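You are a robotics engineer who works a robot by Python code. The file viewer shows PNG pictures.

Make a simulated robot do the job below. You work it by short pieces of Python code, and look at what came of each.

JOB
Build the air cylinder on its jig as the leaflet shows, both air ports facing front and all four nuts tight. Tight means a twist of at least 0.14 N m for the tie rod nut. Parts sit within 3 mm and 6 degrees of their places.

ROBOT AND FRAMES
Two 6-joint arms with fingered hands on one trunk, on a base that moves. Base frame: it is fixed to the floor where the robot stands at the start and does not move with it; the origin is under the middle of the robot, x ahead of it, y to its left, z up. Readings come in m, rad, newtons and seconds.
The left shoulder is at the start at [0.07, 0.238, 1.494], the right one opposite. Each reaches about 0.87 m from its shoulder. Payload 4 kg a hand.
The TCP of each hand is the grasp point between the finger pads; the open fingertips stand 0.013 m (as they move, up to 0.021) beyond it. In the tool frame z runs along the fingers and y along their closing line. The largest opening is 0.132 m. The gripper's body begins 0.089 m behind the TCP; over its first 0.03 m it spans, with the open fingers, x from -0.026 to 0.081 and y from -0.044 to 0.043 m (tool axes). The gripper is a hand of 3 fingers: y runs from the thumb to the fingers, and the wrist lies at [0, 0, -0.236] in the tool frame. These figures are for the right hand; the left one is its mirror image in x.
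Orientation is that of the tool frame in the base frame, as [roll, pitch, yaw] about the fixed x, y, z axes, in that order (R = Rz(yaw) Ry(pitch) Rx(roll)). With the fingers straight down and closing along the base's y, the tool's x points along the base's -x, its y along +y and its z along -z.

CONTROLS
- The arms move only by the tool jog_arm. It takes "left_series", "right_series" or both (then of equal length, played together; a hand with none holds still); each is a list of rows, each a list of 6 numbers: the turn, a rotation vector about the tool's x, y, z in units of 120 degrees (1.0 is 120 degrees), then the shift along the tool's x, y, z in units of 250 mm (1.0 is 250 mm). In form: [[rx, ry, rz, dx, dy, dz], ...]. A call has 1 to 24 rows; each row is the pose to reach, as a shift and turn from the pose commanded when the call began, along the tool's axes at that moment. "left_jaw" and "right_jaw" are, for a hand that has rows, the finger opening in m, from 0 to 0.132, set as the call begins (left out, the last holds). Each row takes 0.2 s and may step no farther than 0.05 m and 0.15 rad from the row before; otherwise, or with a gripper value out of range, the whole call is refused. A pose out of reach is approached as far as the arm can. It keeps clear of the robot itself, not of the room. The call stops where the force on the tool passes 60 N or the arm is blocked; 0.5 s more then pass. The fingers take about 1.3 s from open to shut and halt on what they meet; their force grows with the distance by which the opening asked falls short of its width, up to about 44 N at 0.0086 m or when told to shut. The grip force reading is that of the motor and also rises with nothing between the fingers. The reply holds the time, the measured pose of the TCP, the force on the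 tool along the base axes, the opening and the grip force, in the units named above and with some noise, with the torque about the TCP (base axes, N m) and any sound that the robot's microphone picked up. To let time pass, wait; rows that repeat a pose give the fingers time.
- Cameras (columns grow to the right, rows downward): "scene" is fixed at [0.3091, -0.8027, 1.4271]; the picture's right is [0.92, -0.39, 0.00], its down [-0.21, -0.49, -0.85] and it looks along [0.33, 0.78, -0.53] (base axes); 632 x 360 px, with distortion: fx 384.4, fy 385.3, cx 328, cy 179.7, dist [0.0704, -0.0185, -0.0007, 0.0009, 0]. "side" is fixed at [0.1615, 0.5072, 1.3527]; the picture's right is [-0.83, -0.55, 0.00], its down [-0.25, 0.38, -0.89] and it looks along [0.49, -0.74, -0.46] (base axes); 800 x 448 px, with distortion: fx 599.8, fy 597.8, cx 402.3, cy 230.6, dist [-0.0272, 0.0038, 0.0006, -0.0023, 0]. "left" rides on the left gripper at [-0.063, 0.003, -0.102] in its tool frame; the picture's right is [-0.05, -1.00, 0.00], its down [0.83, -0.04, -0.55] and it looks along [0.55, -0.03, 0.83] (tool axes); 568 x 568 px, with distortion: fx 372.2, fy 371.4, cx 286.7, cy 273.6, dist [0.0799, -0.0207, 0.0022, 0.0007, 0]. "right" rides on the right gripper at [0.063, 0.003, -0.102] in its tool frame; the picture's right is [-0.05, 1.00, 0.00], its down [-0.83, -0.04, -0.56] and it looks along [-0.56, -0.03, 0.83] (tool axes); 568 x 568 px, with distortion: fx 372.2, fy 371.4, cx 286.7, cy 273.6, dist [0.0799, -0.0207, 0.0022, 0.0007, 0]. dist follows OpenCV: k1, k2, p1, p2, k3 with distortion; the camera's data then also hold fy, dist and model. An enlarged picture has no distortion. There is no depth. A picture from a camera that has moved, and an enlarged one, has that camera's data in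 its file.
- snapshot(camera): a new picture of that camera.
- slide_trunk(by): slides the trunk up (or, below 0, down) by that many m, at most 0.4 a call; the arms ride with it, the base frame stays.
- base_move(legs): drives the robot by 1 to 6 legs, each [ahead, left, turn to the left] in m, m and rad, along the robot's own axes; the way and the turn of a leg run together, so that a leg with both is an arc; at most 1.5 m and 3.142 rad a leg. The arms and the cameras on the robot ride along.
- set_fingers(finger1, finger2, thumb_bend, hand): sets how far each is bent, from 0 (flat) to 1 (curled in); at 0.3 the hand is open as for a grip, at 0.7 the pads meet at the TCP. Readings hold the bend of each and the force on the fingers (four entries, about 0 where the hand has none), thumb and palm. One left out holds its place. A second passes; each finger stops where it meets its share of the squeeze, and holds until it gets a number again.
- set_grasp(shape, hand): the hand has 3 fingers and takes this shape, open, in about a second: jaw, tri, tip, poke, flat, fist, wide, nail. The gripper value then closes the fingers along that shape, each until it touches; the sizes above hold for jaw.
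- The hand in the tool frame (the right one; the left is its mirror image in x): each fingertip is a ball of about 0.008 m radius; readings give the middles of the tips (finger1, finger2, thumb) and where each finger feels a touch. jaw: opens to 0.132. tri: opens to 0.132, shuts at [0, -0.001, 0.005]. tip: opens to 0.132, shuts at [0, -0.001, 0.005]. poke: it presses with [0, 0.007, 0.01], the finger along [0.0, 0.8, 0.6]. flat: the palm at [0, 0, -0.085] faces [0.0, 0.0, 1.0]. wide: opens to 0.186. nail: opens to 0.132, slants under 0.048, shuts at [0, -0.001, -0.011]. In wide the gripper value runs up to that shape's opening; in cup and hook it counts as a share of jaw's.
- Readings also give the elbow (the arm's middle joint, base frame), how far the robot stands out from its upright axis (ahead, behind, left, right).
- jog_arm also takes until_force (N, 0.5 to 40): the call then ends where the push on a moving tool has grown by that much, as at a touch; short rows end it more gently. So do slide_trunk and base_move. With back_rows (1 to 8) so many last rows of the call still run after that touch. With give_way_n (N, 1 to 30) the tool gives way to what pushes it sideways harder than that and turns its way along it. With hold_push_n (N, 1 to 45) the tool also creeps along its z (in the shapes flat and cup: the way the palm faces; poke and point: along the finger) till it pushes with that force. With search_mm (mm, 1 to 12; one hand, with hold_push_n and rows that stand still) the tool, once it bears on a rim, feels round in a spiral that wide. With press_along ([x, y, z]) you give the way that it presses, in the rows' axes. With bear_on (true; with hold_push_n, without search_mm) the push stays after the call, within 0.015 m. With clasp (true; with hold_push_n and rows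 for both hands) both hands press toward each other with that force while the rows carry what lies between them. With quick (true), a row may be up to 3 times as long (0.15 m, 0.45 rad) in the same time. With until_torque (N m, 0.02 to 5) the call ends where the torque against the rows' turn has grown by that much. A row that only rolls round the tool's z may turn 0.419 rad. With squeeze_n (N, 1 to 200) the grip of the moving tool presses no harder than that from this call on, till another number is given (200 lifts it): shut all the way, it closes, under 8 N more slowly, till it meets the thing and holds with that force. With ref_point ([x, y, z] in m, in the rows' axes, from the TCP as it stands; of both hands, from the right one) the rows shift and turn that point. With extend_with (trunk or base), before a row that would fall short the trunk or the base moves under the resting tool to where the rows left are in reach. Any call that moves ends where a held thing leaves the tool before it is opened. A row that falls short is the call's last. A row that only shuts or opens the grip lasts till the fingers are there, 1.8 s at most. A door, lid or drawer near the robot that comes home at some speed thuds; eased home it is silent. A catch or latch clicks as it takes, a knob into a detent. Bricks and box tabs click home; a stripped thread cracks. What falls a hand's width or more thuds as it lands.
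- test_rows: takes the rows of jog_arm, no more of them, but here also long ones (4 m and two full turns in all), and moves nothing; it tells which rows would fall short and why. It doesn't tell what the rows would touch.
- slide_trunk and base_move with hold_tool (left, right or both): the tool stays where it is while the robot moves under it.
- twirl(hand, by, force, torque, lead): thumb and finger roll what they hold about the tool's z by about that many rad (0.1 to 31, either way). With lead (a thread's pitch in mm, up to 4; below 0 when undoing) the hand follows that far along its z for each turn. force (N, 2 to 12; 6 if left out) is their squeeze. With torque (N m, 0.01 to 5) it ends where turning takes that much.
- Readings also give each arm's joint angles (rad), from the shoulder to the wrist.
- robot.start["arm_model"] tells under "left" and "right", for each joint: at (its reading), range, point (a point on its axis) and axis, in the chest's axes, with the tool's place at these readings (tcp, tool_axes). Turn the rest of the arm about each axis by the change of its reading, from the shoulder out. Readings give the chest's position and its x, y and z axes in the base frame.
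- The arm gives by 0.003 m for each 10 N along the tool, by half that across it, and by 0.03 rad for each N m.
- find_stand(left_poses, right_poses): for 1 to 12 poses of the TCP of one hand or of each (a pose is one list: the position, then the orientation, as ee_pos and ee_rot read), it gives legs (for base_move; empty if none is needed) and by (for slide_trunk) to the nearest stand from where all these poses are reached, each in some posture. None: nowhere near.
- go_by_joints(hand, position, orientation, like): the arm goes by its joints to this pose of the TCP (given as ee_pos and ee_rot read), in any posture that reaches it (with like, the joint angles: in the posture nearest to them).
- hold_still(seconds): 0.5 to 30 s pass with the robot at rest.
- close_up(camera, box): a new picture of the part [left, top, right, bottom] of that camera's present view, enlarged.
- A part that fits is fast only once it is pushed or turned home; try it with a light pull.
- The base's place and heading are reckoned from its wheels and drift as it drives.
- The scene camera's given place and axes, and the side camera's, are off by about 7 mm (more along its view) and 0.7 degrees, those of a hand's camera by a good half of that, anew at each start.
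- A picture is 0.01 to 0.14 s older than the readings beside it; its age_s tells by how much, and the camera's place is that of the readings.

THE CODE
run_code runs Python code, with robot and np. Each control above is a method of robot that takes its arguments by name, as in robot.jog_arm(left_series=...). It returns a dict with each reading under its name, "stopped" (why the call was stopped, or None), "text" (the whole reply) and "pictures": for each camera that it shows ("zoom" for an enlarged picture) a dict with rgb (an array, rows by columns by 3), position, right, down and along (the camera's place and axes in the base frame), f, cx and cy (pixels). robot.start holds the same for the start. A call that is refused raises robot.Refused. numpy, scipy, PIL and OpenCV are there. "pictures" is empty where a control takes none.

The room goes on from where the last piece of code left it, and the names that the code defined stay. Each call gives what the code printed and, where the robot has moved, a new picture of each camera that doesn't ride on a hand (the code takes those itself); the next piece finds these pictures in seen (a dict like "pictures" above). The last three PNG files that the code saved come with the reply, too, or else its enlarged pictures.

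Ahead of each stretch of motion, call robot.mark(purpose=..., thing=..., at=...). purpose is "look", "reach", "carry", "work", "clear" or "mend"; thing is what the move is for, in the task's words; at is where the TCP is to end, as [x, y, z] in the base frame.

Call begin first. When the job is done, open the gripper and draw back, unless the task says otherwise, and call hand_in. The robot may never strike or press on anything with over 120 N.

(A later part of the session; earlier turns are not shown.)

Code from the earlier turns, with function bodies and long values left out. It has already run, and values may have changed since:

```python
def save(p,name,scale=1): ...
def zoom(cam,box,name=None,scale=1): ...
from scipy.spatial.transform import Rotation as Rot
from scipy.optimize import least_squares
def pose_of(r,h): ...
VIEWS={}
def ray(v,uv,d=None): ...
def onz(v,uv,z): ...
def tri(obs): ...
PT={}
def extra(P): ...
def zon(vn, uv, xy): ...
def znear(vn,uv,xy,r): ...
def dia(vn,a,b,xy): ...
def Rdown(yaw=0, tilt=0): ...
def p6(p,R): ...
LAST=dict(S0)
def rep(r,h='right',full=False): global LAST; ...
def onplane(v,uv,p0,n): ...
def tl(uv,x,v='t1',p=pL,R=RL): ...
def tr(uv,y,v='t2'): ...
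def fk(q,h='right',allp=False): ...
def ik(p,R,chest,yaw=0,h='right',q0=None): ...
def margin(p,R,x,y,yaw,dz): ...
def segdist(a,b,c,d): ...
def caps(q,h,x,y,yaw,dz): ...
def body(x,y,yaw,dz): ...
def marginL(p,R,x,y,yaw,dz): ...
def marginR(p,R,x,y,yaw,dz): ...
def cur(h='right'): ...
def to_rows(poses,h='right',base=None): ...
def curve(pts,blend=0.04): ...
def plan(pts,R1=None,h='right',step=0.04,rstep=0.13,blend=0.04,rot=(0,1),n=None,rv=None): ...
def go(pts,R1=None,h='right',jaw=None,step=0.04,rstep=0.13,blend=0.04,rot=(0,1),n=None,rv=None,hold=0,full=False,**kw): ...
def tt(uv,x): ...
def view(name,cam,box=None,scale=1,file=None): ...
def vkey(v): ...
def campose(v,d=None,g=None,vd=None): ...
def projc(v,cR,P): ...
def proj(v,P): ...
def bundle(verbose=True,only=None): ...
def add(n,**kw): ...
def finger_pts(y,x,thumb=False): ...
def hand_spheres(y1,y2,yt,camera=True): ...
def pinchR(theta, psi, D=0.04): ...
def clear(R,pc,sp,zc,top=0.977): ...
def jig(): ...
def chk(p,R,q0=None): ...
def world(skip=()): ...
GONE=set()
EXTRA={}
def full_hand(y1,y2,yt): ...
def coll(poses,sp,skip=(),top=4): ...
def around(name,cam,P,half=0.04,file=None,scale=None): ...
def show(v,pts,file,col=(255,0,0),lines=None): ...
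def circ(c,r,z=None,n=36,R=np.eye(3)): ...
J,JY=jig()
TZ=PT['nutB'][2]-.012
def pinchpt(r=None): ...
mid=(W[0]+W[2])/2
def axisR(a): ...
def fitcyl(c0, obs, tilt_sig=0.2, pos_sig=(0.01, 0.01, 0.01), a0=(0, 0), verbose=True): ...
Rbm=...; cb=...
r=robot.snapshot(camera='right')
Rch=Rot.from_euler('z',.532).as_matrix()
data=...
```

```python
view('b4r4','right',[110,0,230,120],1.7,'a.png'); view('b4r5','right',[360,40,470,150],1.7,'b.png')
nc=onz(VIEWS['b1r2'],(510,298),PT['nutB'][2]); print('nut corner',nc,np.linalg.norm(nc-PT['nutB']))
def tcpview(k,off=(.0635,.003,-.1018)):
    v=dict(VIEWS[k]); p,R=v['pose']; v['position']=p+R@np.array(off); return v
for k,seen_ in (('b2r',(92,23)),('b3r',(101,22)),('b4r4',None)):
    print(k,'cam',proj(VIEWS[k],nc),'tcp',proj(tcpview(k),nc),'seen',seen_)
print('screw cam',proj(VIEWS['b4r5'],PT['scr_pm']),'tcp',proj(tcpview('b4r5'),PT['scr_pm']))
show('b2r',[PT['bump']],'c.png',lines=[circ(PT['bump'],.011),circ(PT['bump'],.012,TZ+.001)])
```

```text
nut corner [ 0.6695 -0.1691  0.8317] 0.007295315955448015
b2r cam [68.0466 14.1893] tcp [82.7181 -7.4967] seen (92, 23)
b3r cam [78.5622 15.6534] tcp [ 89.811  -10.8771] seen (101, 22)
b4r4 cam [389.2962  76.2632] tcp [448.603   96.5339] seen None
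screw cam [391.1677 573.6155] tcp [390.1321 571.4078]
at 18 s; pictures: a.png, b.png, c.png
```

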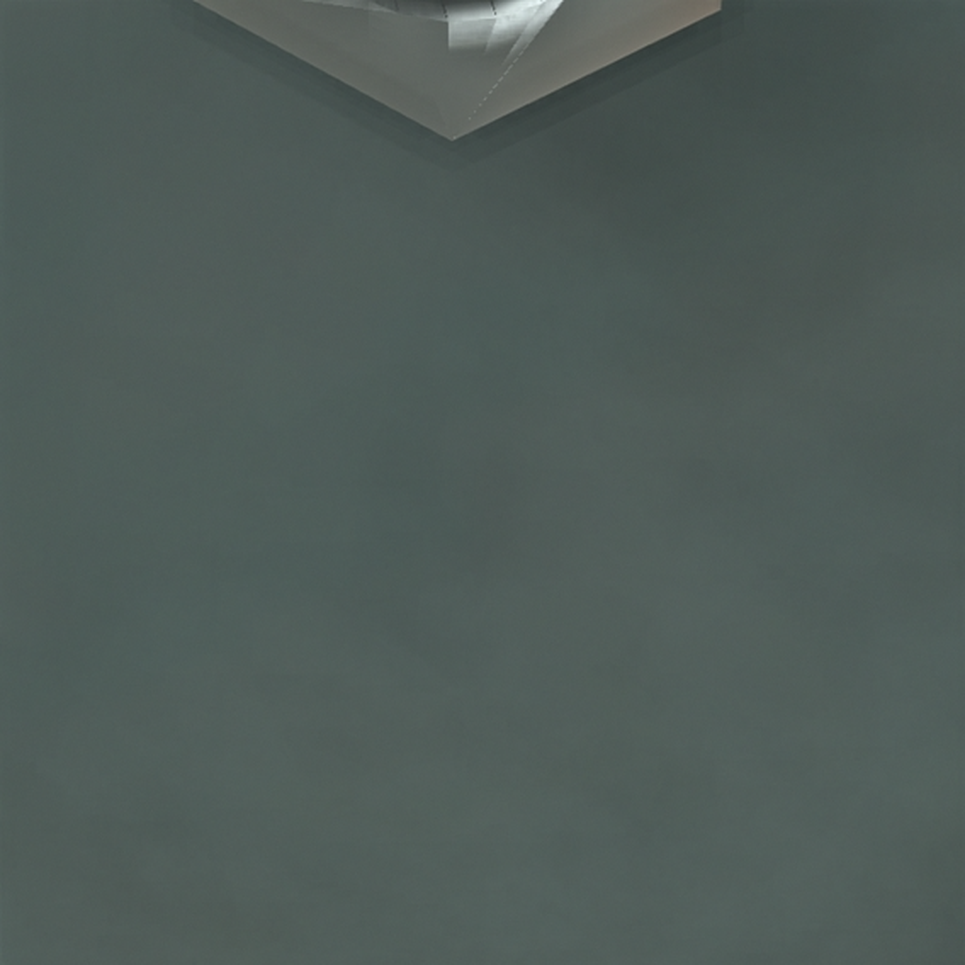

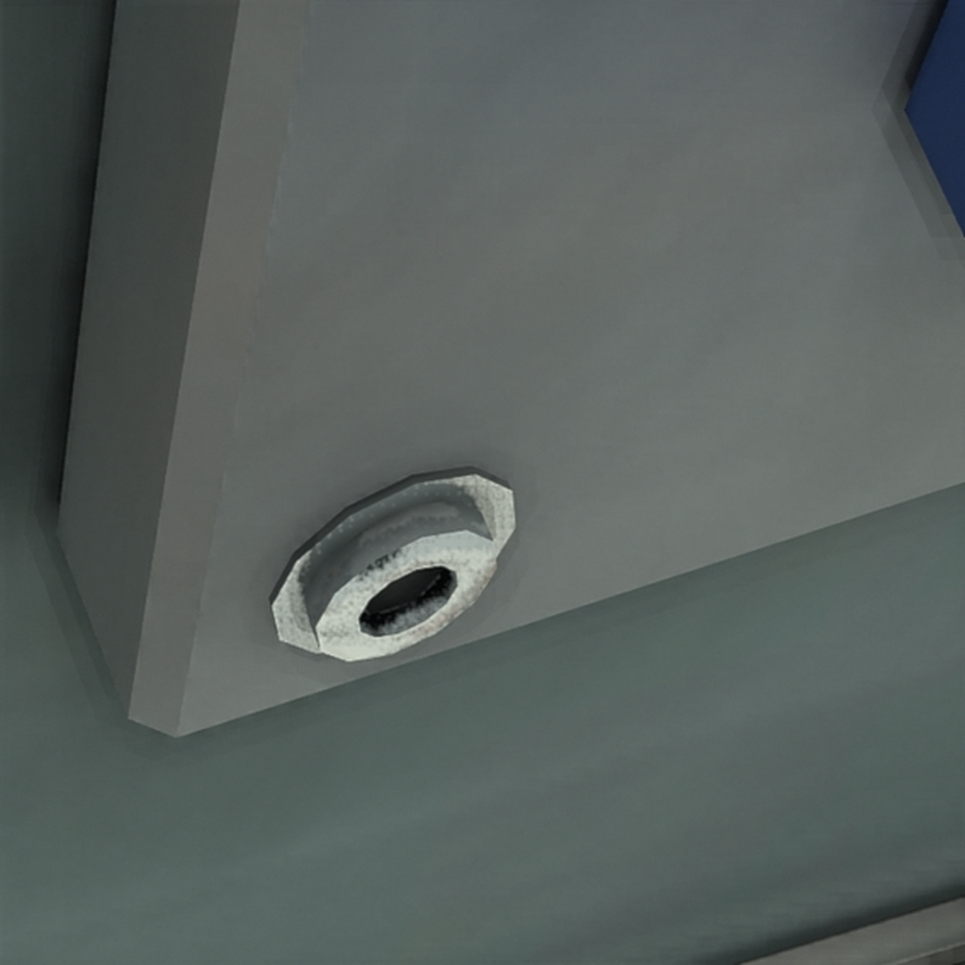

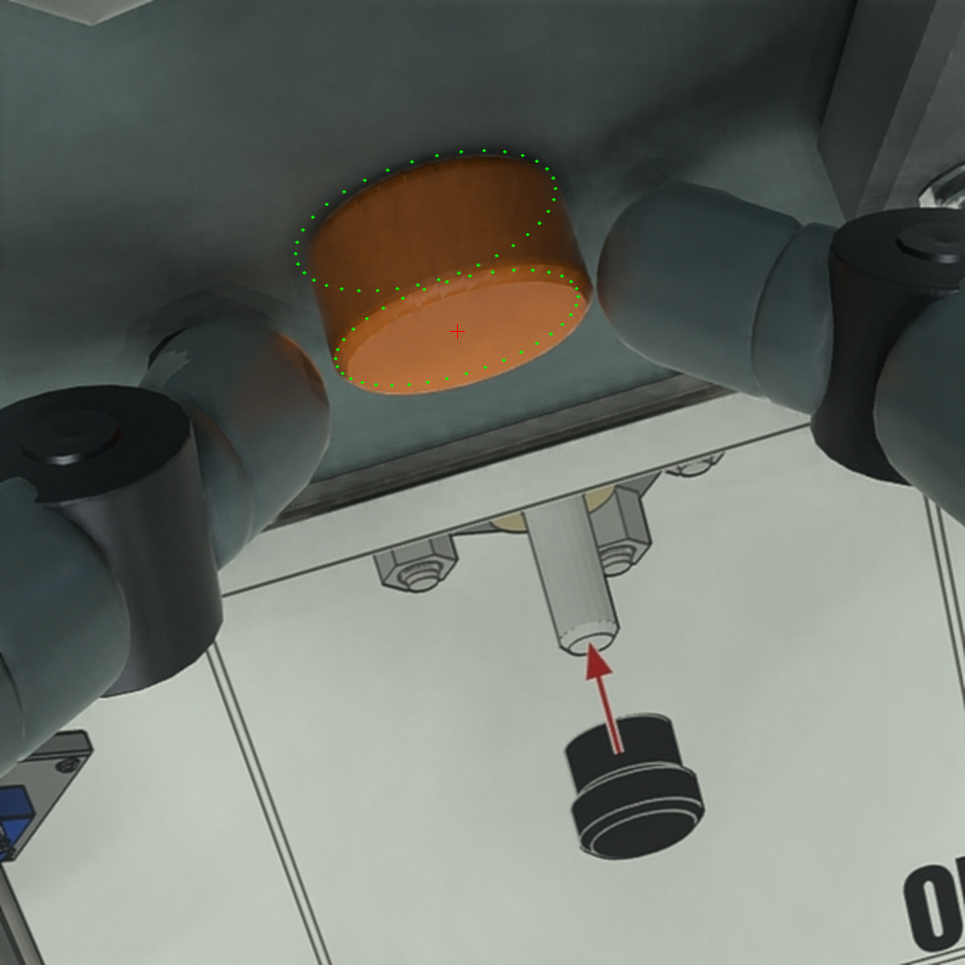

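```python
v1=VIEWS['r1a']; c1,Rc1=campose(v1); p1,R1=v1['pose']; CT=R1.T@(c1-p1); CR=R1.T@Rc1   # true camera in tool frame
def toolframe(v):
    c,Rc=campose(v); R=Rc@CR.T; return c-R@CT,R
def intool(vn,uv,x):
    v=VIEWS[vn]; p,R=toolframe(v); return R.T@(onplane(v,uv,p+R@np.array([x,0,0]),R[:,0])-p)
j={'dip1':intool('b4r2',(700,324),.01984),'pip1':intool('b4r2',(872,415),.0209),'dipT':intool('b4r2',(335,408),.0095),'pipT':intool('b4r2',(152,520),.0102),'tip1':intool('b4r',(778,272),.012),'tipT':intool('b4r',(222,462),0)}
for k in j: print(k,j[k]*1000)
cb,Rbm=fitcyl(mid,[('b4r',('c',0,.0107),[(329,410),(400,340),(500,305),(600,298),(645,308),(660,348),(600,402),(500,440),(400,456),(352,452)]),
 ('b4r',('c',-.0104,.0118),[(290,215),(360,165),(440,130),(520,119),(590,135)]),('b4r',('s',.0118),[(271,285),(290,350),(634,185),(648,235)])])
p,R=toolframe(VIEWS['b4r']); bt=R.T@(cb-p); print('bumper top in tool',bt*1000)
fitcyl(PT['bump'],[('b1r1',('c',0,.0107),[(126,410),(180,345),(260,312),(340,304),(392,330),(385,385),(320,440),(230,468),(160,460)]),('b1r1',('c',-.0104,.0118),[(100,245),(160,195),(230,170),(300,173),(345,192)]),('b1r1',('s',.0118),[(86,325),(105,390),(372,245),(393,300)])]); print(PT['bump'])
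def spheres_from(ch):
    S=[]
    for nm,P,rad in ch:
        P=np.array(P,float)
        for i in range(3):
            for t in np.linspace(0,1,10): S.append((nm,P[i]+(P[i+1]-P[i])*t,rad[i] if not(i==2 and t>.9) else 8))
    n0,P0,r0=hand_spheres(19,54,19); m=np.isin(n0,['palm','cam','f2'])
    return np.r_[[s[0] for s in S],n0[m]],np.r_[np.array([s[1] for s in S])/1000,P0[m]],np.r_[np.array([s[2] for s in S])/1000,r0[m]]
f=lambda k,x:[x,j[k][1]*1000,j[k][2]*1000]
sp=spheres_from([('f1',[[12,33,-88],f('pip1',12),f('dip1',12),f('tip1',12)],(9.5,9,8)),('th',[[0,-33,-88],f('pipT',0),f('dipT',0),f('tipT',0)],(10.5,9.5,8.5))])
for ps in (0,2,4,6,8,10): print(ps,clear(pinchR(np.radians(44),np.radians(ps)),bt,sp,.871,top=.9797))
save(VIEWS['sA'],'a.png',0.2)
```

```text
dip1 [19.84   31.1203 -9.0977]
pip1 [ 20.9     42.2436 -41.1157]
dipT [  9.5    -28.0886 -12.3522]
pipT [ 10.2    -45.762  -41.6763]
tip1 [12.     16.2943  7.1807]
tipT [  0.     -19.2898   8.5639]
centre [ 0.7262 -0.1541  0.8596] axis [-0.0128 -0.0064  0.9999] sd mm [0.5397 0.0792 0.2409] sd rad [0.0085 0.0082]
    b4r ('c', 0, 0.0107) [ 0.26  0.    0.07  0.21  0.07 -0.12 -0.03  0.15  0.01 -0.2 ]
    b4r ('c', -0.0104, 0.0118) [-0.08 -0.08 -0.34 -0.3   0.09]
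    b4r ('s', 0.0118) [-0.08 -0.21 -0.09 -0.2 ]
bumper top in tool [ 6.9782 -1.2916  4.3391]
centre [ 0.7224 -0.1537  0.8332] axis [-0.0017  0.0105  0.9999] sd mm [0.5276 0.0778 0.3468] sd rad [0.0104 0.01  ]
    b1r1 ('c', 0, 0.0107) [-0.07  0.13  0.26  0.03 -0.24 -0.05 -0.03 -0.06  0.01]
    b1r1 ('c', -0.0104, 0.0118) [-0.15 -0.26 -0.28  0.04  0.1 ]
    b1r1 ('s', 0.0118) [-0.19 -0.22 -0.29 -0.13]
[ 0.7255 -0.1536  0.8312]
0 {'f1': 3.1, 'f2': 4.0, 'th': -2.5, 'palm': 9.3, 'cam': 61.8}
2 {'f1': 2.2, 'f2': 3.8, 'th': -1.5, 'palm': 9.7, 'cam': 62.7}
4 {'f1': 1.2, 'f2': 3.7, 'th': -0.5, 'palm': 10.2, 'cam': 63.5}
6 {'f1': 0.3, 'f2': 3.7, 'th': 0.5, 'palm': 10.7, 'cam': 63.9}
8 {'f1': -0.6, 'f2': 3.7, 'th': 1.5, 'palm': 11.4, 'cam': 63.1}
10 {'f1': -1.5, 'f2': 3.9, 'th': 1.1, 'palm': 12.0, 'cam': 62.2}
at 18 s; pictures: a.png
```

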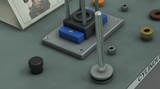

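```python
BT=np.array([.0056,-.0013,.0072])
for ps in (4,6,8,10):
  for dx,dy in ((0,0),(.002,0),(.0035,0),(.005,0)):
    R=pinchR(np.radians(44),np.radians(ps)); print(ps,dx,clear(R,BT-R.T@[dx,dy,0],sp,.874,top=.9797))
save(VIEWS['sA'],'a.png',0.2)
```

```text
4 0 {'f1': 0.3, 'f2': 5.8, 'th': -2.6, 'palm': 13.1, 'cam': 66.4}
4 0.002 {'f1': 1.1, 'f2': 4.4, 'th': -1.2, 'palm': 11.2, 'cam': 64.4}
4 0.0035 {'f1': 1.6, 'f2': 3.4, 'th': -0.3, 'palm': 9.7, 'cam': 63.0}
4 0.005 {'f1': 2.1, 'f2': 2.5, 'th': 0.7, 'palm': 8.3, 'cam': 61.5}
6 0 {'f1': -0.6, 'f2': 5.9, 'th': -1.5, 'palm': 13.7, 'cam': 66.8}
6 0.002 {'f1': 0.0, 'f2': 4.4, 'th': -0.1, 'palm': 11.7, 'cam': 64.9}
6 0.0035 {'f1': 0.5, 'f2': 3.3, 'th': 0.8, 'palm': 10.2, 'cam': 63.4}
6 0.005 {'f1': 1.1, 'f2': 2.3, 'th': 0.3, 'palm': 8.7, 'cam': 62.0}
8 0 {'f1': -1.5, 'f2': 5.9, 'th': -0.5, 'palm': 14.3, 'cam': 65.9}
8 0.002 {'f1': -1.0, 'f2': 4.5, 'th': 0.9, 'palm': 12.3, 'cam': 64.0}
8 0.0035 {'f1': -0.5, 'f2': 3.3, 'th': 1.2, 'palm': 10.8, 'cam': 62.5}
8 0.005 {'f1': -0.0, 'f2': 2.1, 'th': -0.3, 'palm': 9.3, 'cam': 61.1}
10 0 {'f1': -2.5, 'f2': 5.9, 'th': 0.5, 'palm': 15.0, 'cam': 65.1}
10 0.002 {'f1': -1.9, 'f2': 4.5, 'th': 2.0, 'palm': 13.0, 'cam': 63.1}
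10 0.0035 {'f1': -1.5, 'f2': 3.3, 'th': 0.6, 'palm': 11.5, 'cam': 61.7}
10 0.005 {'f1': -1.1, 'f2': 2.1, 'th': -0.9, 'palm': 10.0, 'cam': 60.2}
at 18 s; pictures: a.png
```

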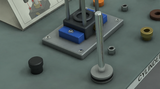

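```python
RB=pinchR(np.radians(44),np.radians(6.5)+JY)
def at(P,R,off): return np.array(P,float)-R@off
p0=cur()[0]; top=at([J[0]+.003,J[1],1.002],RB,BT)
ps=plan([[p0[0]-.01,p0[1]+.003,top[2]+.012],top+[0,0,.012],top],RB,blend=.035,step=.03)
coll(ps,sp); t=robot.test_rows(right_series=to_rows(ps))['text']; print(len(ps),t)
if 'fall short' not in t:
    rep(robot.jog_arm(right_series=to_rows(ps)))
    Pb=cur()[0]+cur()[1]@BT; print(Pb)
    around('b5s','side',Pb-[0,0,.01],.02,file='a.png');around('b5c','scene',Pb-[0,0,.01],.02,file='b.png');view('b5r','right',[120,0,480,360],1.7,'c.png')
```

```text
clearance [('tr_pm', (15.5, 'th', 10)), ('tr_mp', (19.6, 'f1', 10)), ('tr_pp', (19.8, 'f1', 10)), ('tube', (22.1, 'th', 0))]
11 every row is in reach
right fingertips at the last pose, as now bent (base frame): [[0.68, -0.03, 1.001], [0.698, 0.002, 1.027], [0.686, -0.067, 1.002]]
stop: stopped in row 4 (right hand): the held thing left the tool; the commanded pose is now the measured one | t 19.4 pos [0.7251, -0.1553, 0.9141] rot [2.829, 0.721, 2.877] F [0.4, -0.1, -0.1] T [-0.01, -0.04, 0.02] open 0.0183 gf 0.0
   bend [0.66, 0.42, 0.67] ff [0.0, 0.0, 0.0, 0.0, 0.0, 0.0] tips [[0.0123, 0.0137, 0.0076], [-0.0118, 0.0538, 0.0055], [0.0004, -0.0164, 0.0055]] q [-0.682, 0.592, 0.0, 1.735, -0.283, -0.429, -0.138]
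    right joints allow a turn about the tool's z of : [3.142, -2.793]
    stopped in row 4 (right hand) : the held thing left the tool; the commanded pose is now the measured one
[ 0.7259 -0.1545  0.905 ]
at 19 s; pictures: scene, side, a.png, b.png, c.png
```

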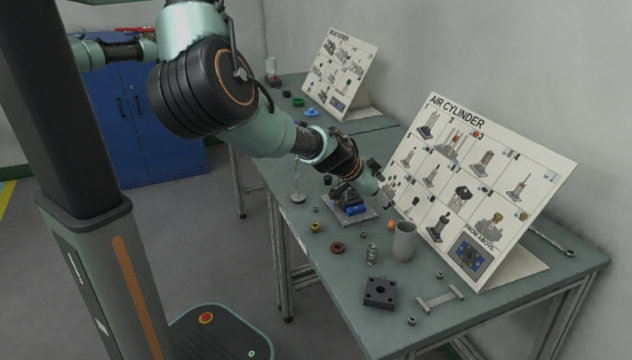

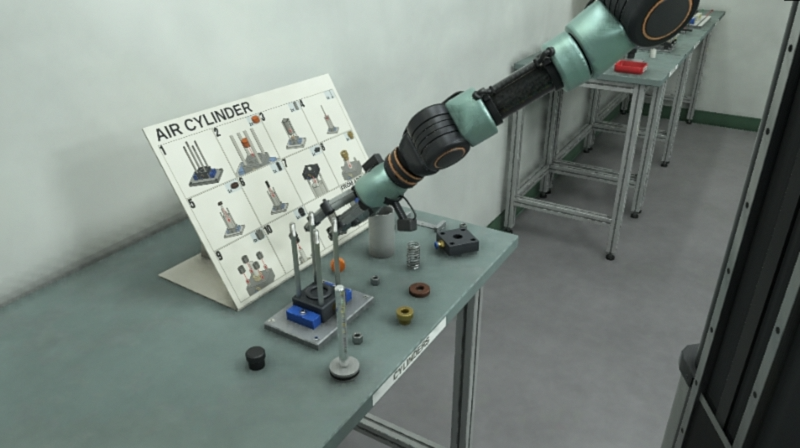

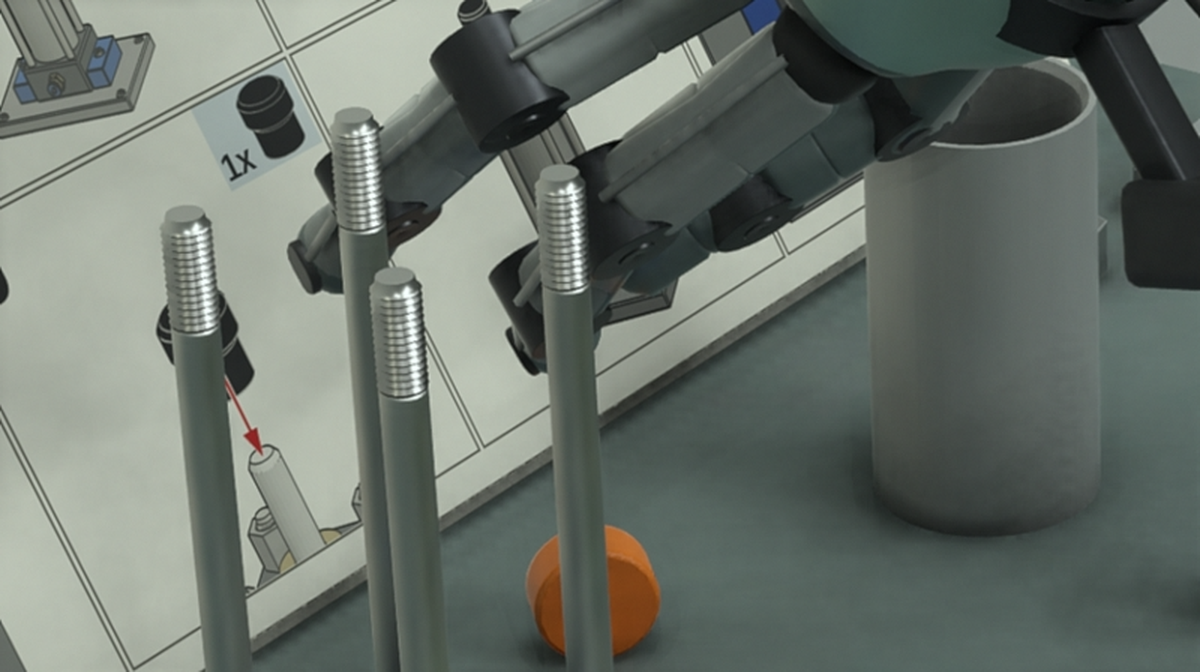

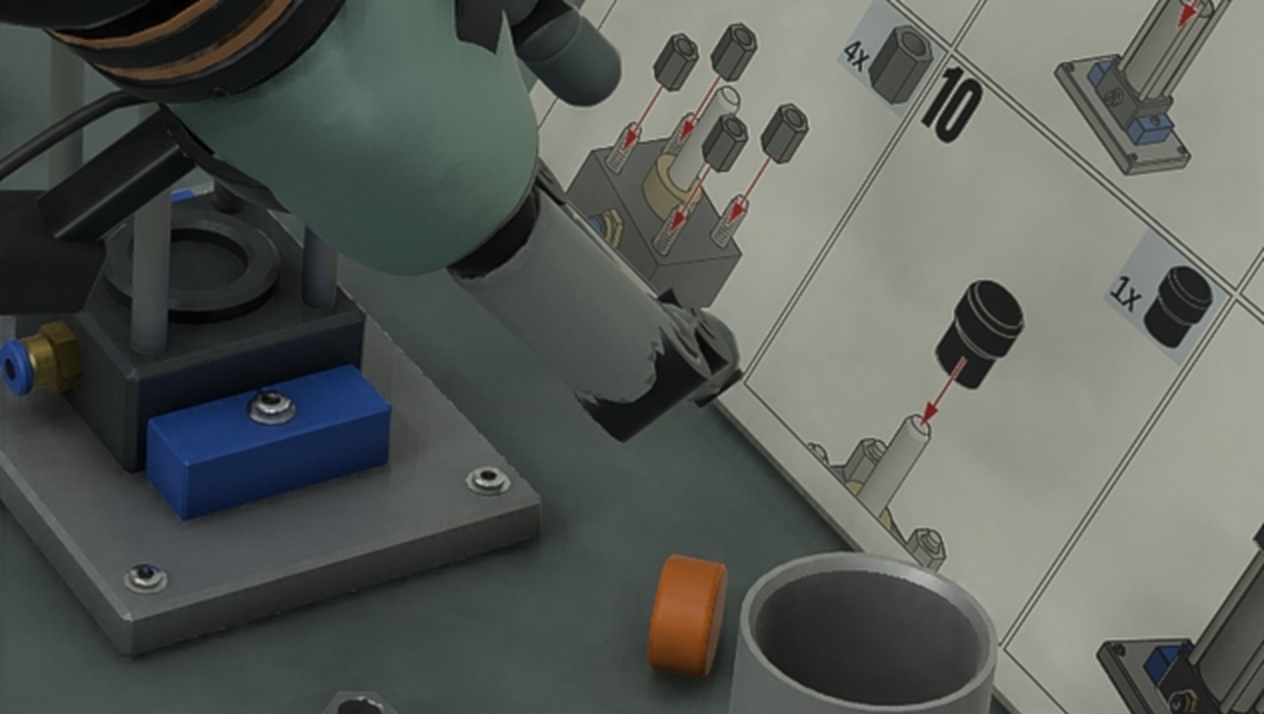

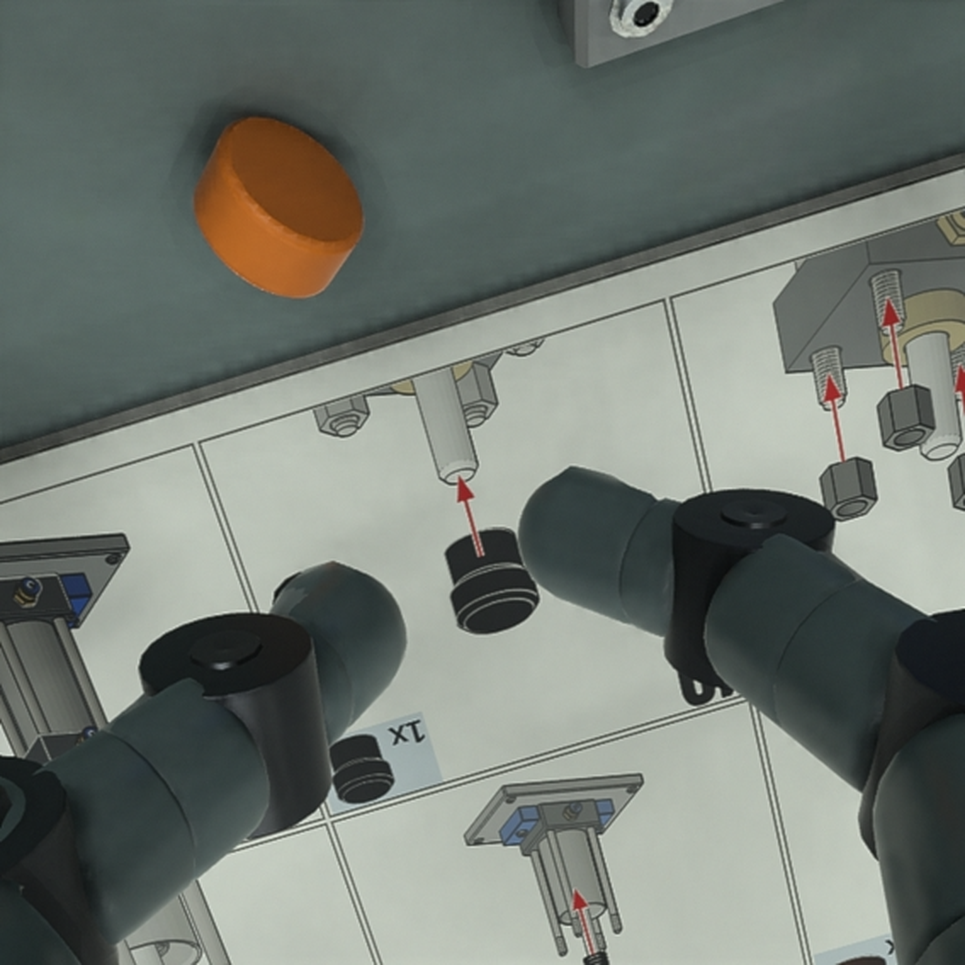

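```python
GONE.discard('bump')
Pq=np.array([.738,-.172,.832])
around('d1s','side',Pq,.02,file='a.png');around('d1c','scene',Pq,.02,file='b.png');view('d1r','right',[160,0,380,220],1.7,'c.png')
```

```text
at 19 s; pictures: a.png, b.png, c.png
```

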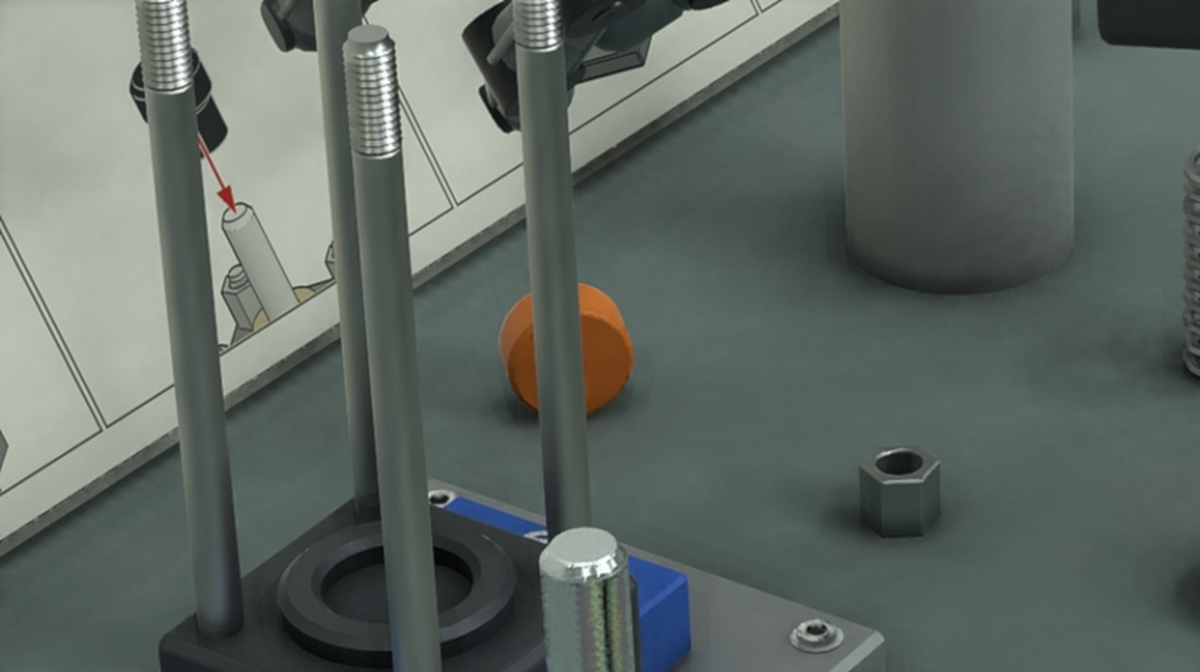

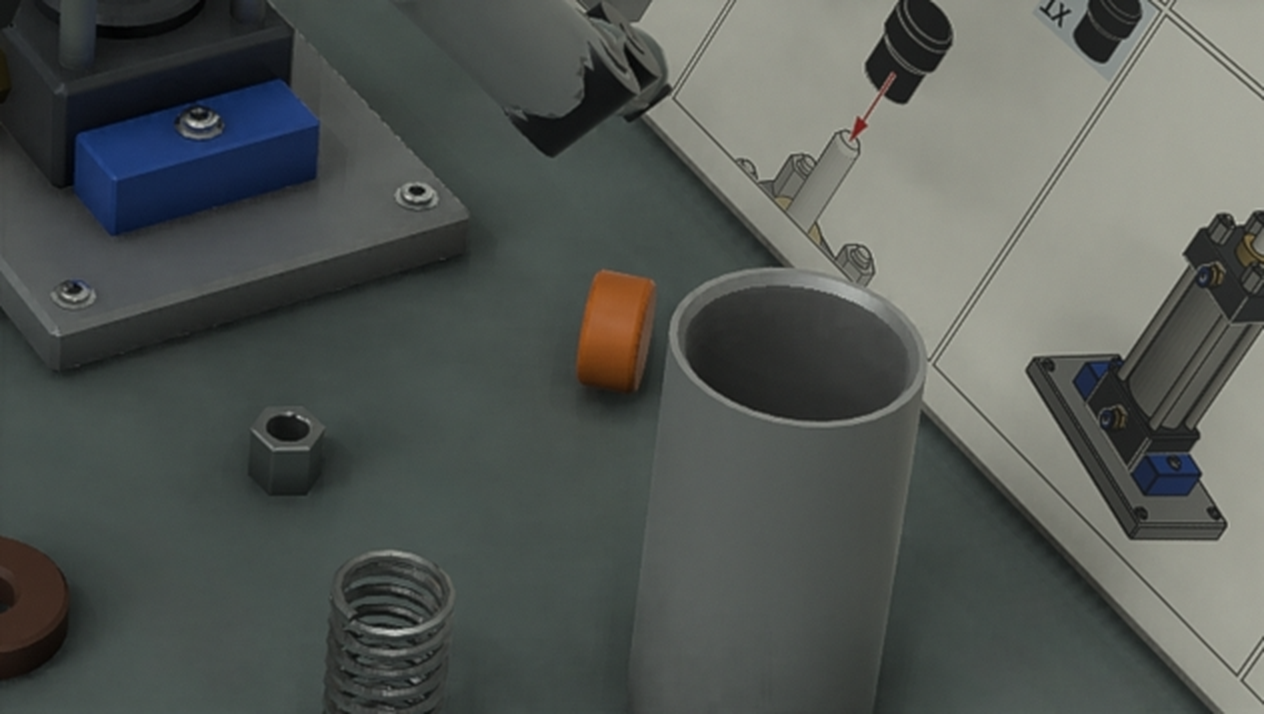

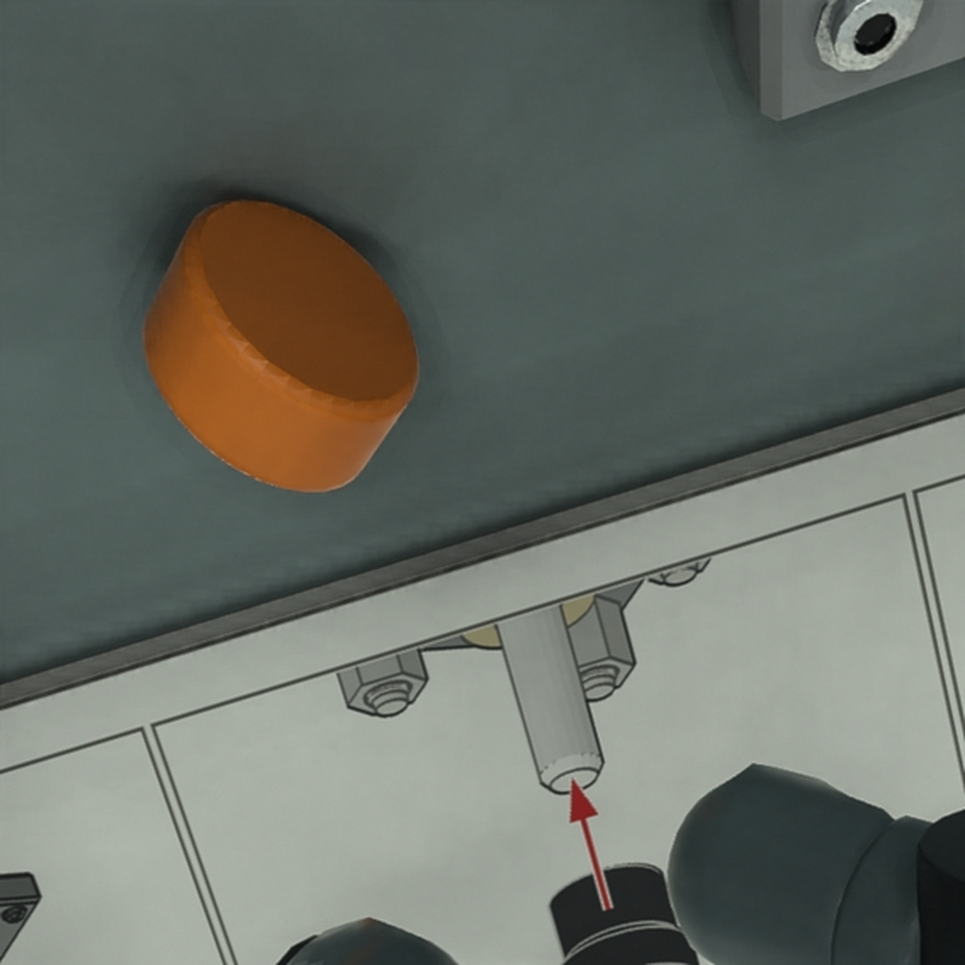

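```python
h=np.radians(140); a0=np.array([-np.sin(h),np.cos(h)])*np.pi/2
cf,Rf=fitcyl([.732,-.172,.832],[('d1r',('c',0,.011),[(200,250),(215,207),(250,202),(330,232),(400,310),(415,370),(385,400),(330,393),(260,345),(215,290)]),('d1r',('c',-.0103,.0121),[(148,360),(180,420),(250,475),(310,491),(345,485)]),('d1r',('s',.0121),[(160,290),(175,255),(380,440),(400,410)]),
('d1s',('c',-.001,.0121),[(508,365),(523,399),(600,409),(626,381),(634,355)]),('d1s',('c',-.0103,.0121),[(500,340),(515,305),(590,284),(610,298)]),
('d1c',('c',-.0005,.0116),[(578,365),(585,310),(594,278)]),('d1c',('c',-.0108,.0116),[(655,290),(651,335),(641,375)]),('d1c',('s',.0121),[(625,273),(607,389)])],a0=a0,tilt_sig=.5)
ax=Rf[:,2]; hb=np.arctan2(ax[1],ax[0]); print(np.degrees(hb),cf-ax*.0057)
print('screw in d1r',proj(VIEWS['d1r'],PT['scr_pm']))
def sp_flex(y2,dy=0):
    S=spheres_from([('f1',[[12,33,-88],np.add(f('pip1',12),[0,dy*.55,0]),np.add(f('dip1',12),[0,dy*.9,0]),np.add(f('tip1',12),[0,dy,0])],(9.5,9,8)),('th',[[0,-33,-88],np.add(f('pipT',0),[0,-dy*.55,0]),np.add(f('dipT',0),[0,-dy*.9,0]),np.add(f('tipT',0),[0,-dy,0])],(10.5,9.5,8.5))])
    n0,P0,r0=full_hand(19,y2,19); m=np.isin(n0,['f2','box','wrist']); k=S[0]!='f2'
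    return np.r_[S[0][k],n0[m]],np.r_[S[1][k],P0[m]],np.r_[S[2][k],r0[m]]
PM=np.array([.006,-.0015,.0075]); s2=sp_flex(74)
for th_ in (-30,-34,-38,-42,-46):
    b=max(((min(c.values()),ps,c) for ps in range(-14,15,2) for c in [clear(pinchR(np.radians(th_),np.radians(ps),.0376),PM,s2,.873,top=.9797)]),key=lambda a:a[0]); print(th_,b)
save(VIEWS['sA'],'a.png',0.2)
```

```text
centre [ 0.7349 -0.1605  0.8311] axis [-0.7242  0.6879 -0.0489] sd mm [0.0827 0.0591 0.0853] sd rad [0.0116 0.0106]
    d1r ('c', 0, 0.011) [ 0.05 -0.48 -0.51 -0.91 -0.7  -0.45  0.07  0.11  0.3   0.22]
    d1r ('c', -0.0103, 0.0121) [ 0.08 -0.38 -0.37 -0.08 -0.01]
    d1r ('s', 0.0121) [-0.36 -0.11 -0.18 -0.26]
    d1s ('c', -0.001, 0.0121) [ 0.46  0.74 -0.12  0.27 -0.16]
    d1s ('c', -0.0103, 0.0121) [ 0.12 -0.05 -0.43  0.07]
    d1c ('c', -0.0005, 0.0116) [ 0.17  0.13 -0.05]
    d1c ('c', -0.0108, 0.0116) [-0.4  -0.34 -0.2 ]
    d1c ('s', 0.0121) [ 0.01 -0.18]
136.4728288115862 [ 0.739  -0.1644  0.8314]
screw in d1r [869.0384  42.5383]
-30 (0.2, 2, {'f1': 1.6, 'f2': 34.2, 'th': 0.6, 'palm': 0.2, 'cam': 3.1})
-34 (0.2, 0, {'f1': 0.2, 'f2': 35.5, 'th': 0.5, 'palm': 5.5, 'cam': 2.2})
-38 (-0.5, 0, {'f1': -0.1, 'f2': 35.1, 'th': -0.5, 'palm': 11.4, 'cam': 1.1})
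-42 (-1.4, -2, {'f1': -1.4, 'f2': 34.1, 'th': -0.5, 'palm': 16.9, 'cam': 3.8})
-46 (-1.6, -2, {'f1': -1.6, 'f2': 33.6, 'th': -1.3, 'palm': 22.7, 'cam': 7.7})
at 19 s; pictures: a.png
```

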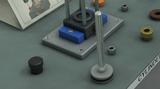

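```python
Cb=cf-ax*.0057; Cb[2]=TZ+.0121; PT['bump_edge']=Cb
GONE.add('bump'); EXTRA['bumpE']=(Cb[:2],.012,TZ+.024)
P0=np.array([.006,-.0004,.0047])
R1=pinchR(np.radians(10),hb-np.pi,.039); pre=at(Cb+[0,0,.028],R1,P0)
ps=plan([pre+[0,0,.02],pre],R1,rot=(0,.85))
c=coll(ps,full_hand(25,33,25)); coll([(at(Cb,R1,P0),R1)],full_hand(25,33,25),skip=['bumpE']); t=robot.test_rows(right_series=to_rows(ps))['text']; print(len(ps),t)
for hd in (165,170,175,180):
    R2=pinchR(np.radians(52),np.radians(hd-180),.039); L0=LAST; LAST=dict(LAST,right_ee_pos=at(Cb,R2,P0)); print(hd,chk(at(Cb,R2,P0),R2)); coll([(at(Cb,R2,P0),R2)],full_hand(22,74,22),skip=['bumpE']); LAST=L0
if c>5 and 'fall short' not in t:
    robot.mark(purpose='mend',thing='orange bumper',at=at(Cb,R1,P0).tolist())
    rep(robot.set_fingers(finger1=0.605,thumb_bend=0.605,finger2=0.55,hand='right'))
    rep(robot.jog_arm(right_series=to_rows(ps)))
    print(pinchpt()-Cb)
    around('d2s','side',Cb+[0,0,.015],.02,file='a.png');around('d2c','scene',Cb+[0,0,.015],.02,file='b.png');view('d2r','right',[140,60,440,360],1.7,'c.png')
```

```text
clearance [('tr_pm', (7.6, 'cam', 9)), ('tr_mm', (11.7, 'cam', 7)), ('bumpE', (12.6, 'th', 11)), ('tube', (27.1, 'th', 1))]
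clearance [('tr_pm', (5.1, 'cam', 0)), ('tr_mm', (10.0, 'cam', 0)), ('leaflet', (14.6, 'f2', 0)), ('nutB', (34.7, 'th', 0))]
12 every row is in reach
right fingertips at the last pose, as now bent (base frame): [[0.748, -0.153, 0.858], [0.794, -0.154, 0.867], [0.726, -0.178, 0.858]]
165 (array([-0.4 ,  0.26,  0.  ,  1.32, -1.02, -0.53,  0.51]), np.float64(0.0), array([ 0.34, -0.22,  1.2 ]))
clearance [('plate', (6.3, 'cam', 0)), ('blue', (19.9, 'f1', 0)), ('tr_mm', (23.1, 'palm', 0)), ('rear', (26.5, 'f1', 0))]
170 (array([-0.43,  0.29,  0.  ,  1.32, -1.05, -0.45,  0.52]), np.float64(0.0), array([ 0.34, -0.23,  1.2 ]))
clearance [('plate', (10.1, 'f1', 0)), ('blue', (19.0, 'f1', 0)), ('tube', (22.6, 'th', 0)), ('rear', (28.0, 'f1', 0))]
175 (array([-0.44,  0.32,  0.  ,  1.31, -1.1 , -0.37,  0.55]), np.float64(0.0), array([ 0.34, -0.24,  1.21]))
clearance [('plate', (9.1, 'f1', 0)), ('tube', (17.3, 'th', 0)), ('blue', (18.7, 'f1', 0)), ('rear', (29.3, 'f1', 0))]
180 (array([-0.46,  0.35,  0.  ,  1.3 , -1.19, -0.29,  0.61]), np.float64(0.0), array([ 0.34, -0.25,  1.21]))
clearance [('plate', (8.1, 'f1', 0)), ('tube', (12.3, 'th', 0)), ('blue', (19.2, 'f1', 0)), ('ring', (23.1, 'cam', 0))]
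stop: None | t 20.7 pos [0.7247, -0.1557, 0.9139] rot [2.829, 0.719, 2.877] F [-0.5, -0.4, -0.3] T [-0.02, -0.03, -0.03] open 0.0338 gf 0.0
   bend [0.62, 0.54, 0.6] ff [0.1, 0.0, 0.1, 0.0, 0.1, 0.0] tips [[0.0125, 0.0218, 0.0051], [-0.0122, 0.034, 0.0052], [0.0001, -0.0244, 0.0042]] q [-0.684, 0.592, 0.0, 1.737, -0.283, -0.429, -0.138]
    left_mean force : [-0.01, -0.03, 0.03]
    right_mean force : [-0.06, -0.54, -0.07]
stop: None | t 23.4 pos [0.7416, -0.1691, 0.8643] rot [3.064, 0.157, 2.071] F [-1.2, 0.5, -0.3] T [-0.04, 0.04, -0.02] open 0.0359 gf 0.0
   bend [0.6, 0.55, 0.6] ff [0.0, 0.2, 0.0, 0.0, 0.1, 0.1] tips [[0.0123, 0.0247, 0.0045], [-0.0121, 0.0336, 0.0044], [0.0001, -0.0244, 0.0042]] q [-0.225, 0.555, 0.0, 1.456, 0.405, -1.169, 0.023]
    right joints allow a turn about the tool's z of : [2.967, -2.967]
[[ 0.0189  0.0176  0.028 ]
 [ 0.0381  0.0008  0.0326]
 [-0.0181 -0.017   0.0264]]
at 23 s; pictures: scene, side, a.png, b.png, c.png
```

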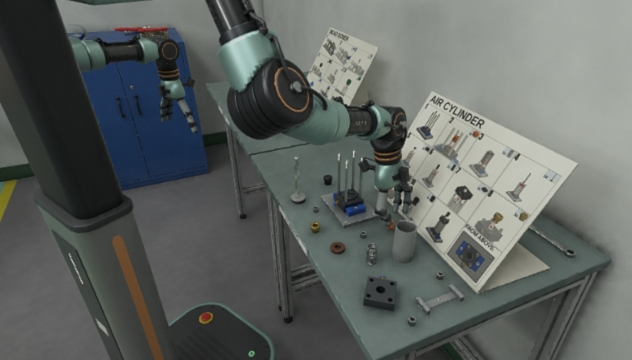

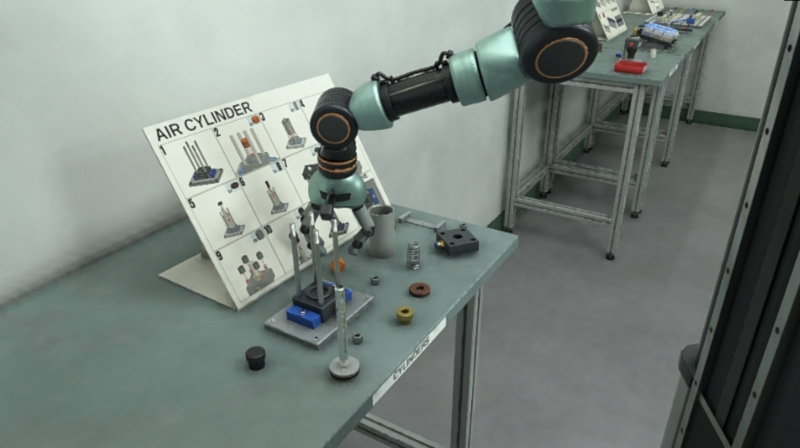

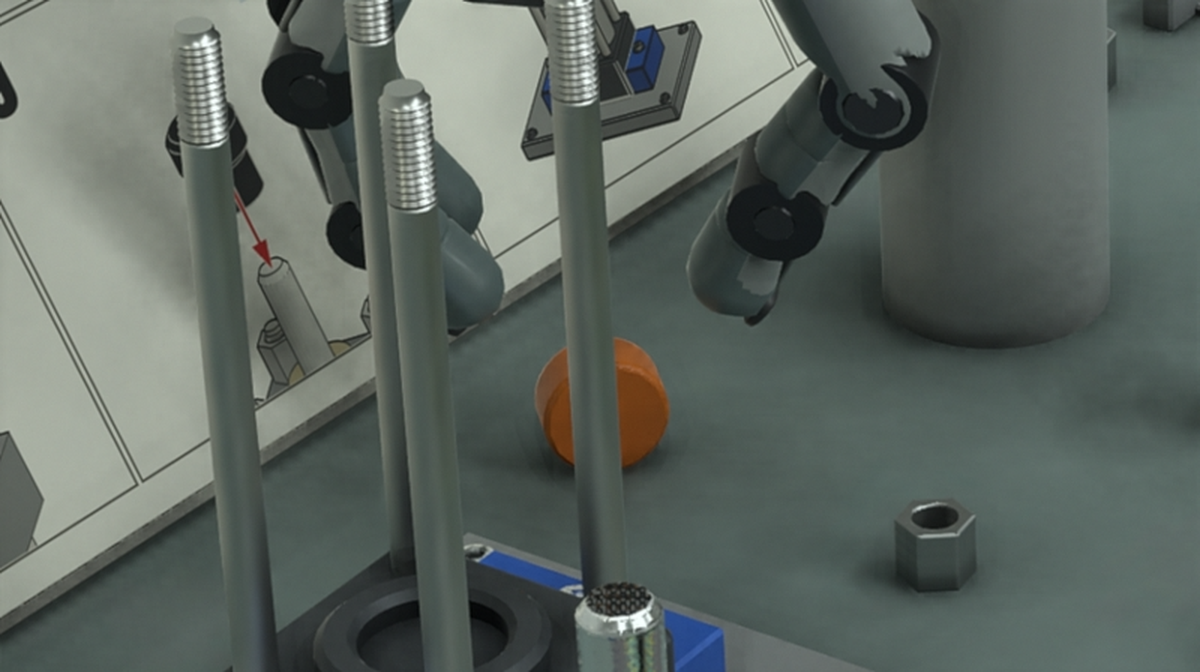

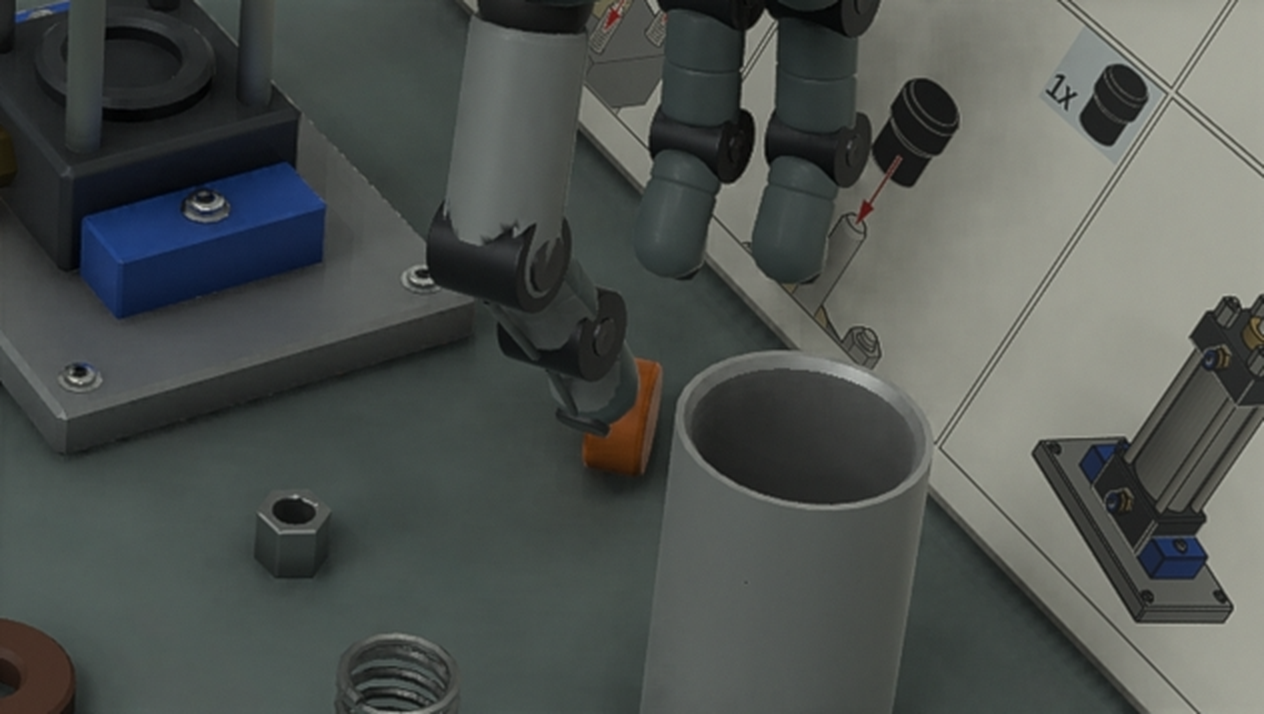

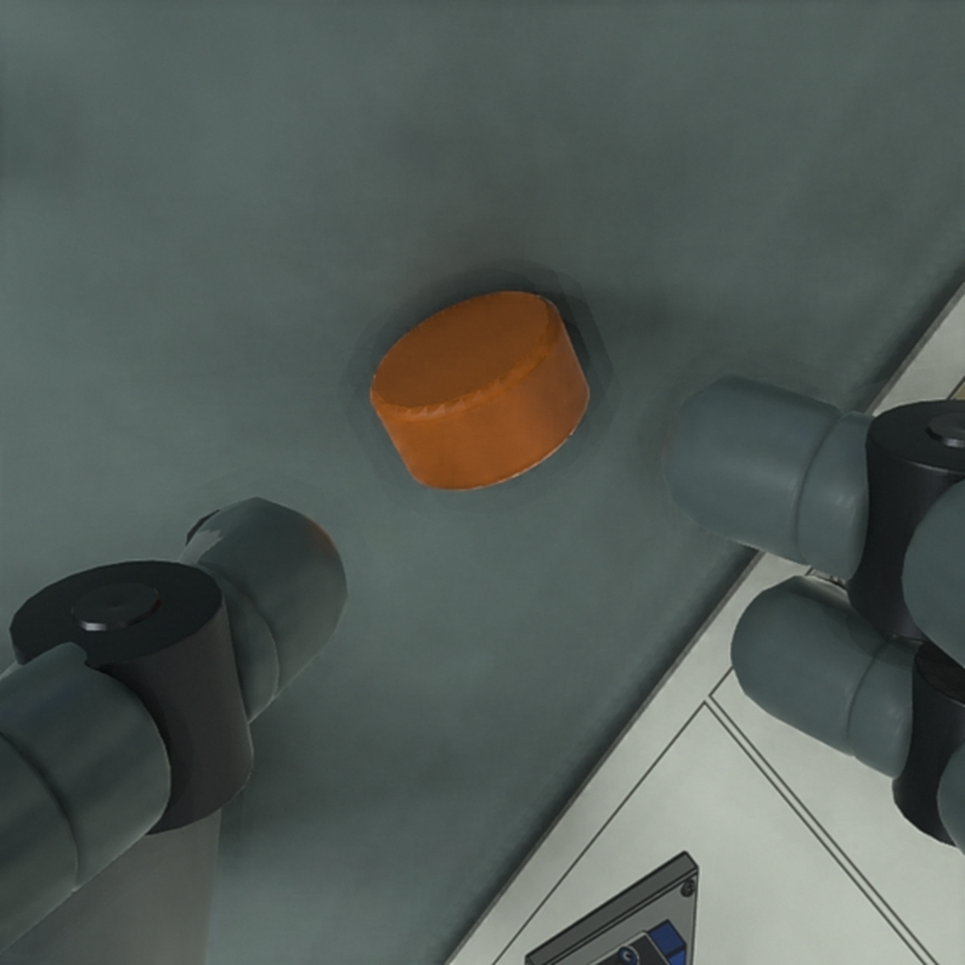

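```python
W=pinchpt()
t1=tri({'d2s':(461,283),'d2c':(672,238)}); tT=tri({'d2s':(732,270),'d2c':(597,385)})
print('fixed-read',(t1-W[0])*1000,(tT-W[2])*1000)
p,R=toolframe(VIEWS['d2r']); print('camtool-read',(p-cur()[0])*1000)
ob=[('d2r',('c',0,.011),[(376,385),(410,335),(470,300),(520,293),(547,315),(520,360),(460,395),(400,407)]),('d2r',('c',-.0103,.0121),[(430,486),(480,486),(540,460),(580,420)]),('d2r',('s',.0121),[(385,425),(405,465),(565,330),(582,375)])]
c2,R2_=fitcyl(cf,ob,a0=np.array([-np.sin(hb),np.cos(hb)])*np.pi/2,tilt_sig=.05,pos_sig=(.003,.003,.0005)); print((c2-cf)*1000)
print(proj(VIEWS['d2r'],np.array(LAST['right_fingertips'])@R.T+p))
show('d2s',list(W),'a.png');show('d2c',list(W),'b.png')
```

```text
fixed-read [-0.2944 -1.0958 -0.0213] [-0.5234 -0.9839 -0.493 ]
camtool-read [-0.5574  0.1947 -0.3022]
centre [ 0.7345 -0.1606  0.831 ] axis [-0.7606  0.6491 -0.0102] sd mm [0.1522 0.2075 0.4155] sd rad [0.0142 0.0141]
    d2r ('c', 0, 0.011) [ 0.18  0.04 -0.21 -0.07  0.25  0.23  0.33  0.17]
    d2r ('c', -0.0103, 0.0121) [-0.1  -0.4  -0.47 -0.25]
    d2r ('s', 0.0121) [-0.3  -0.1  -0.21 -0.34]
[-0.4044 -0.0783 -0.1261]
[[751.747  452.1933]
 [816.9124 658.5818]
 [272.4193 584.4255]]
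at 23 s; pictures: a.png, b.png
```

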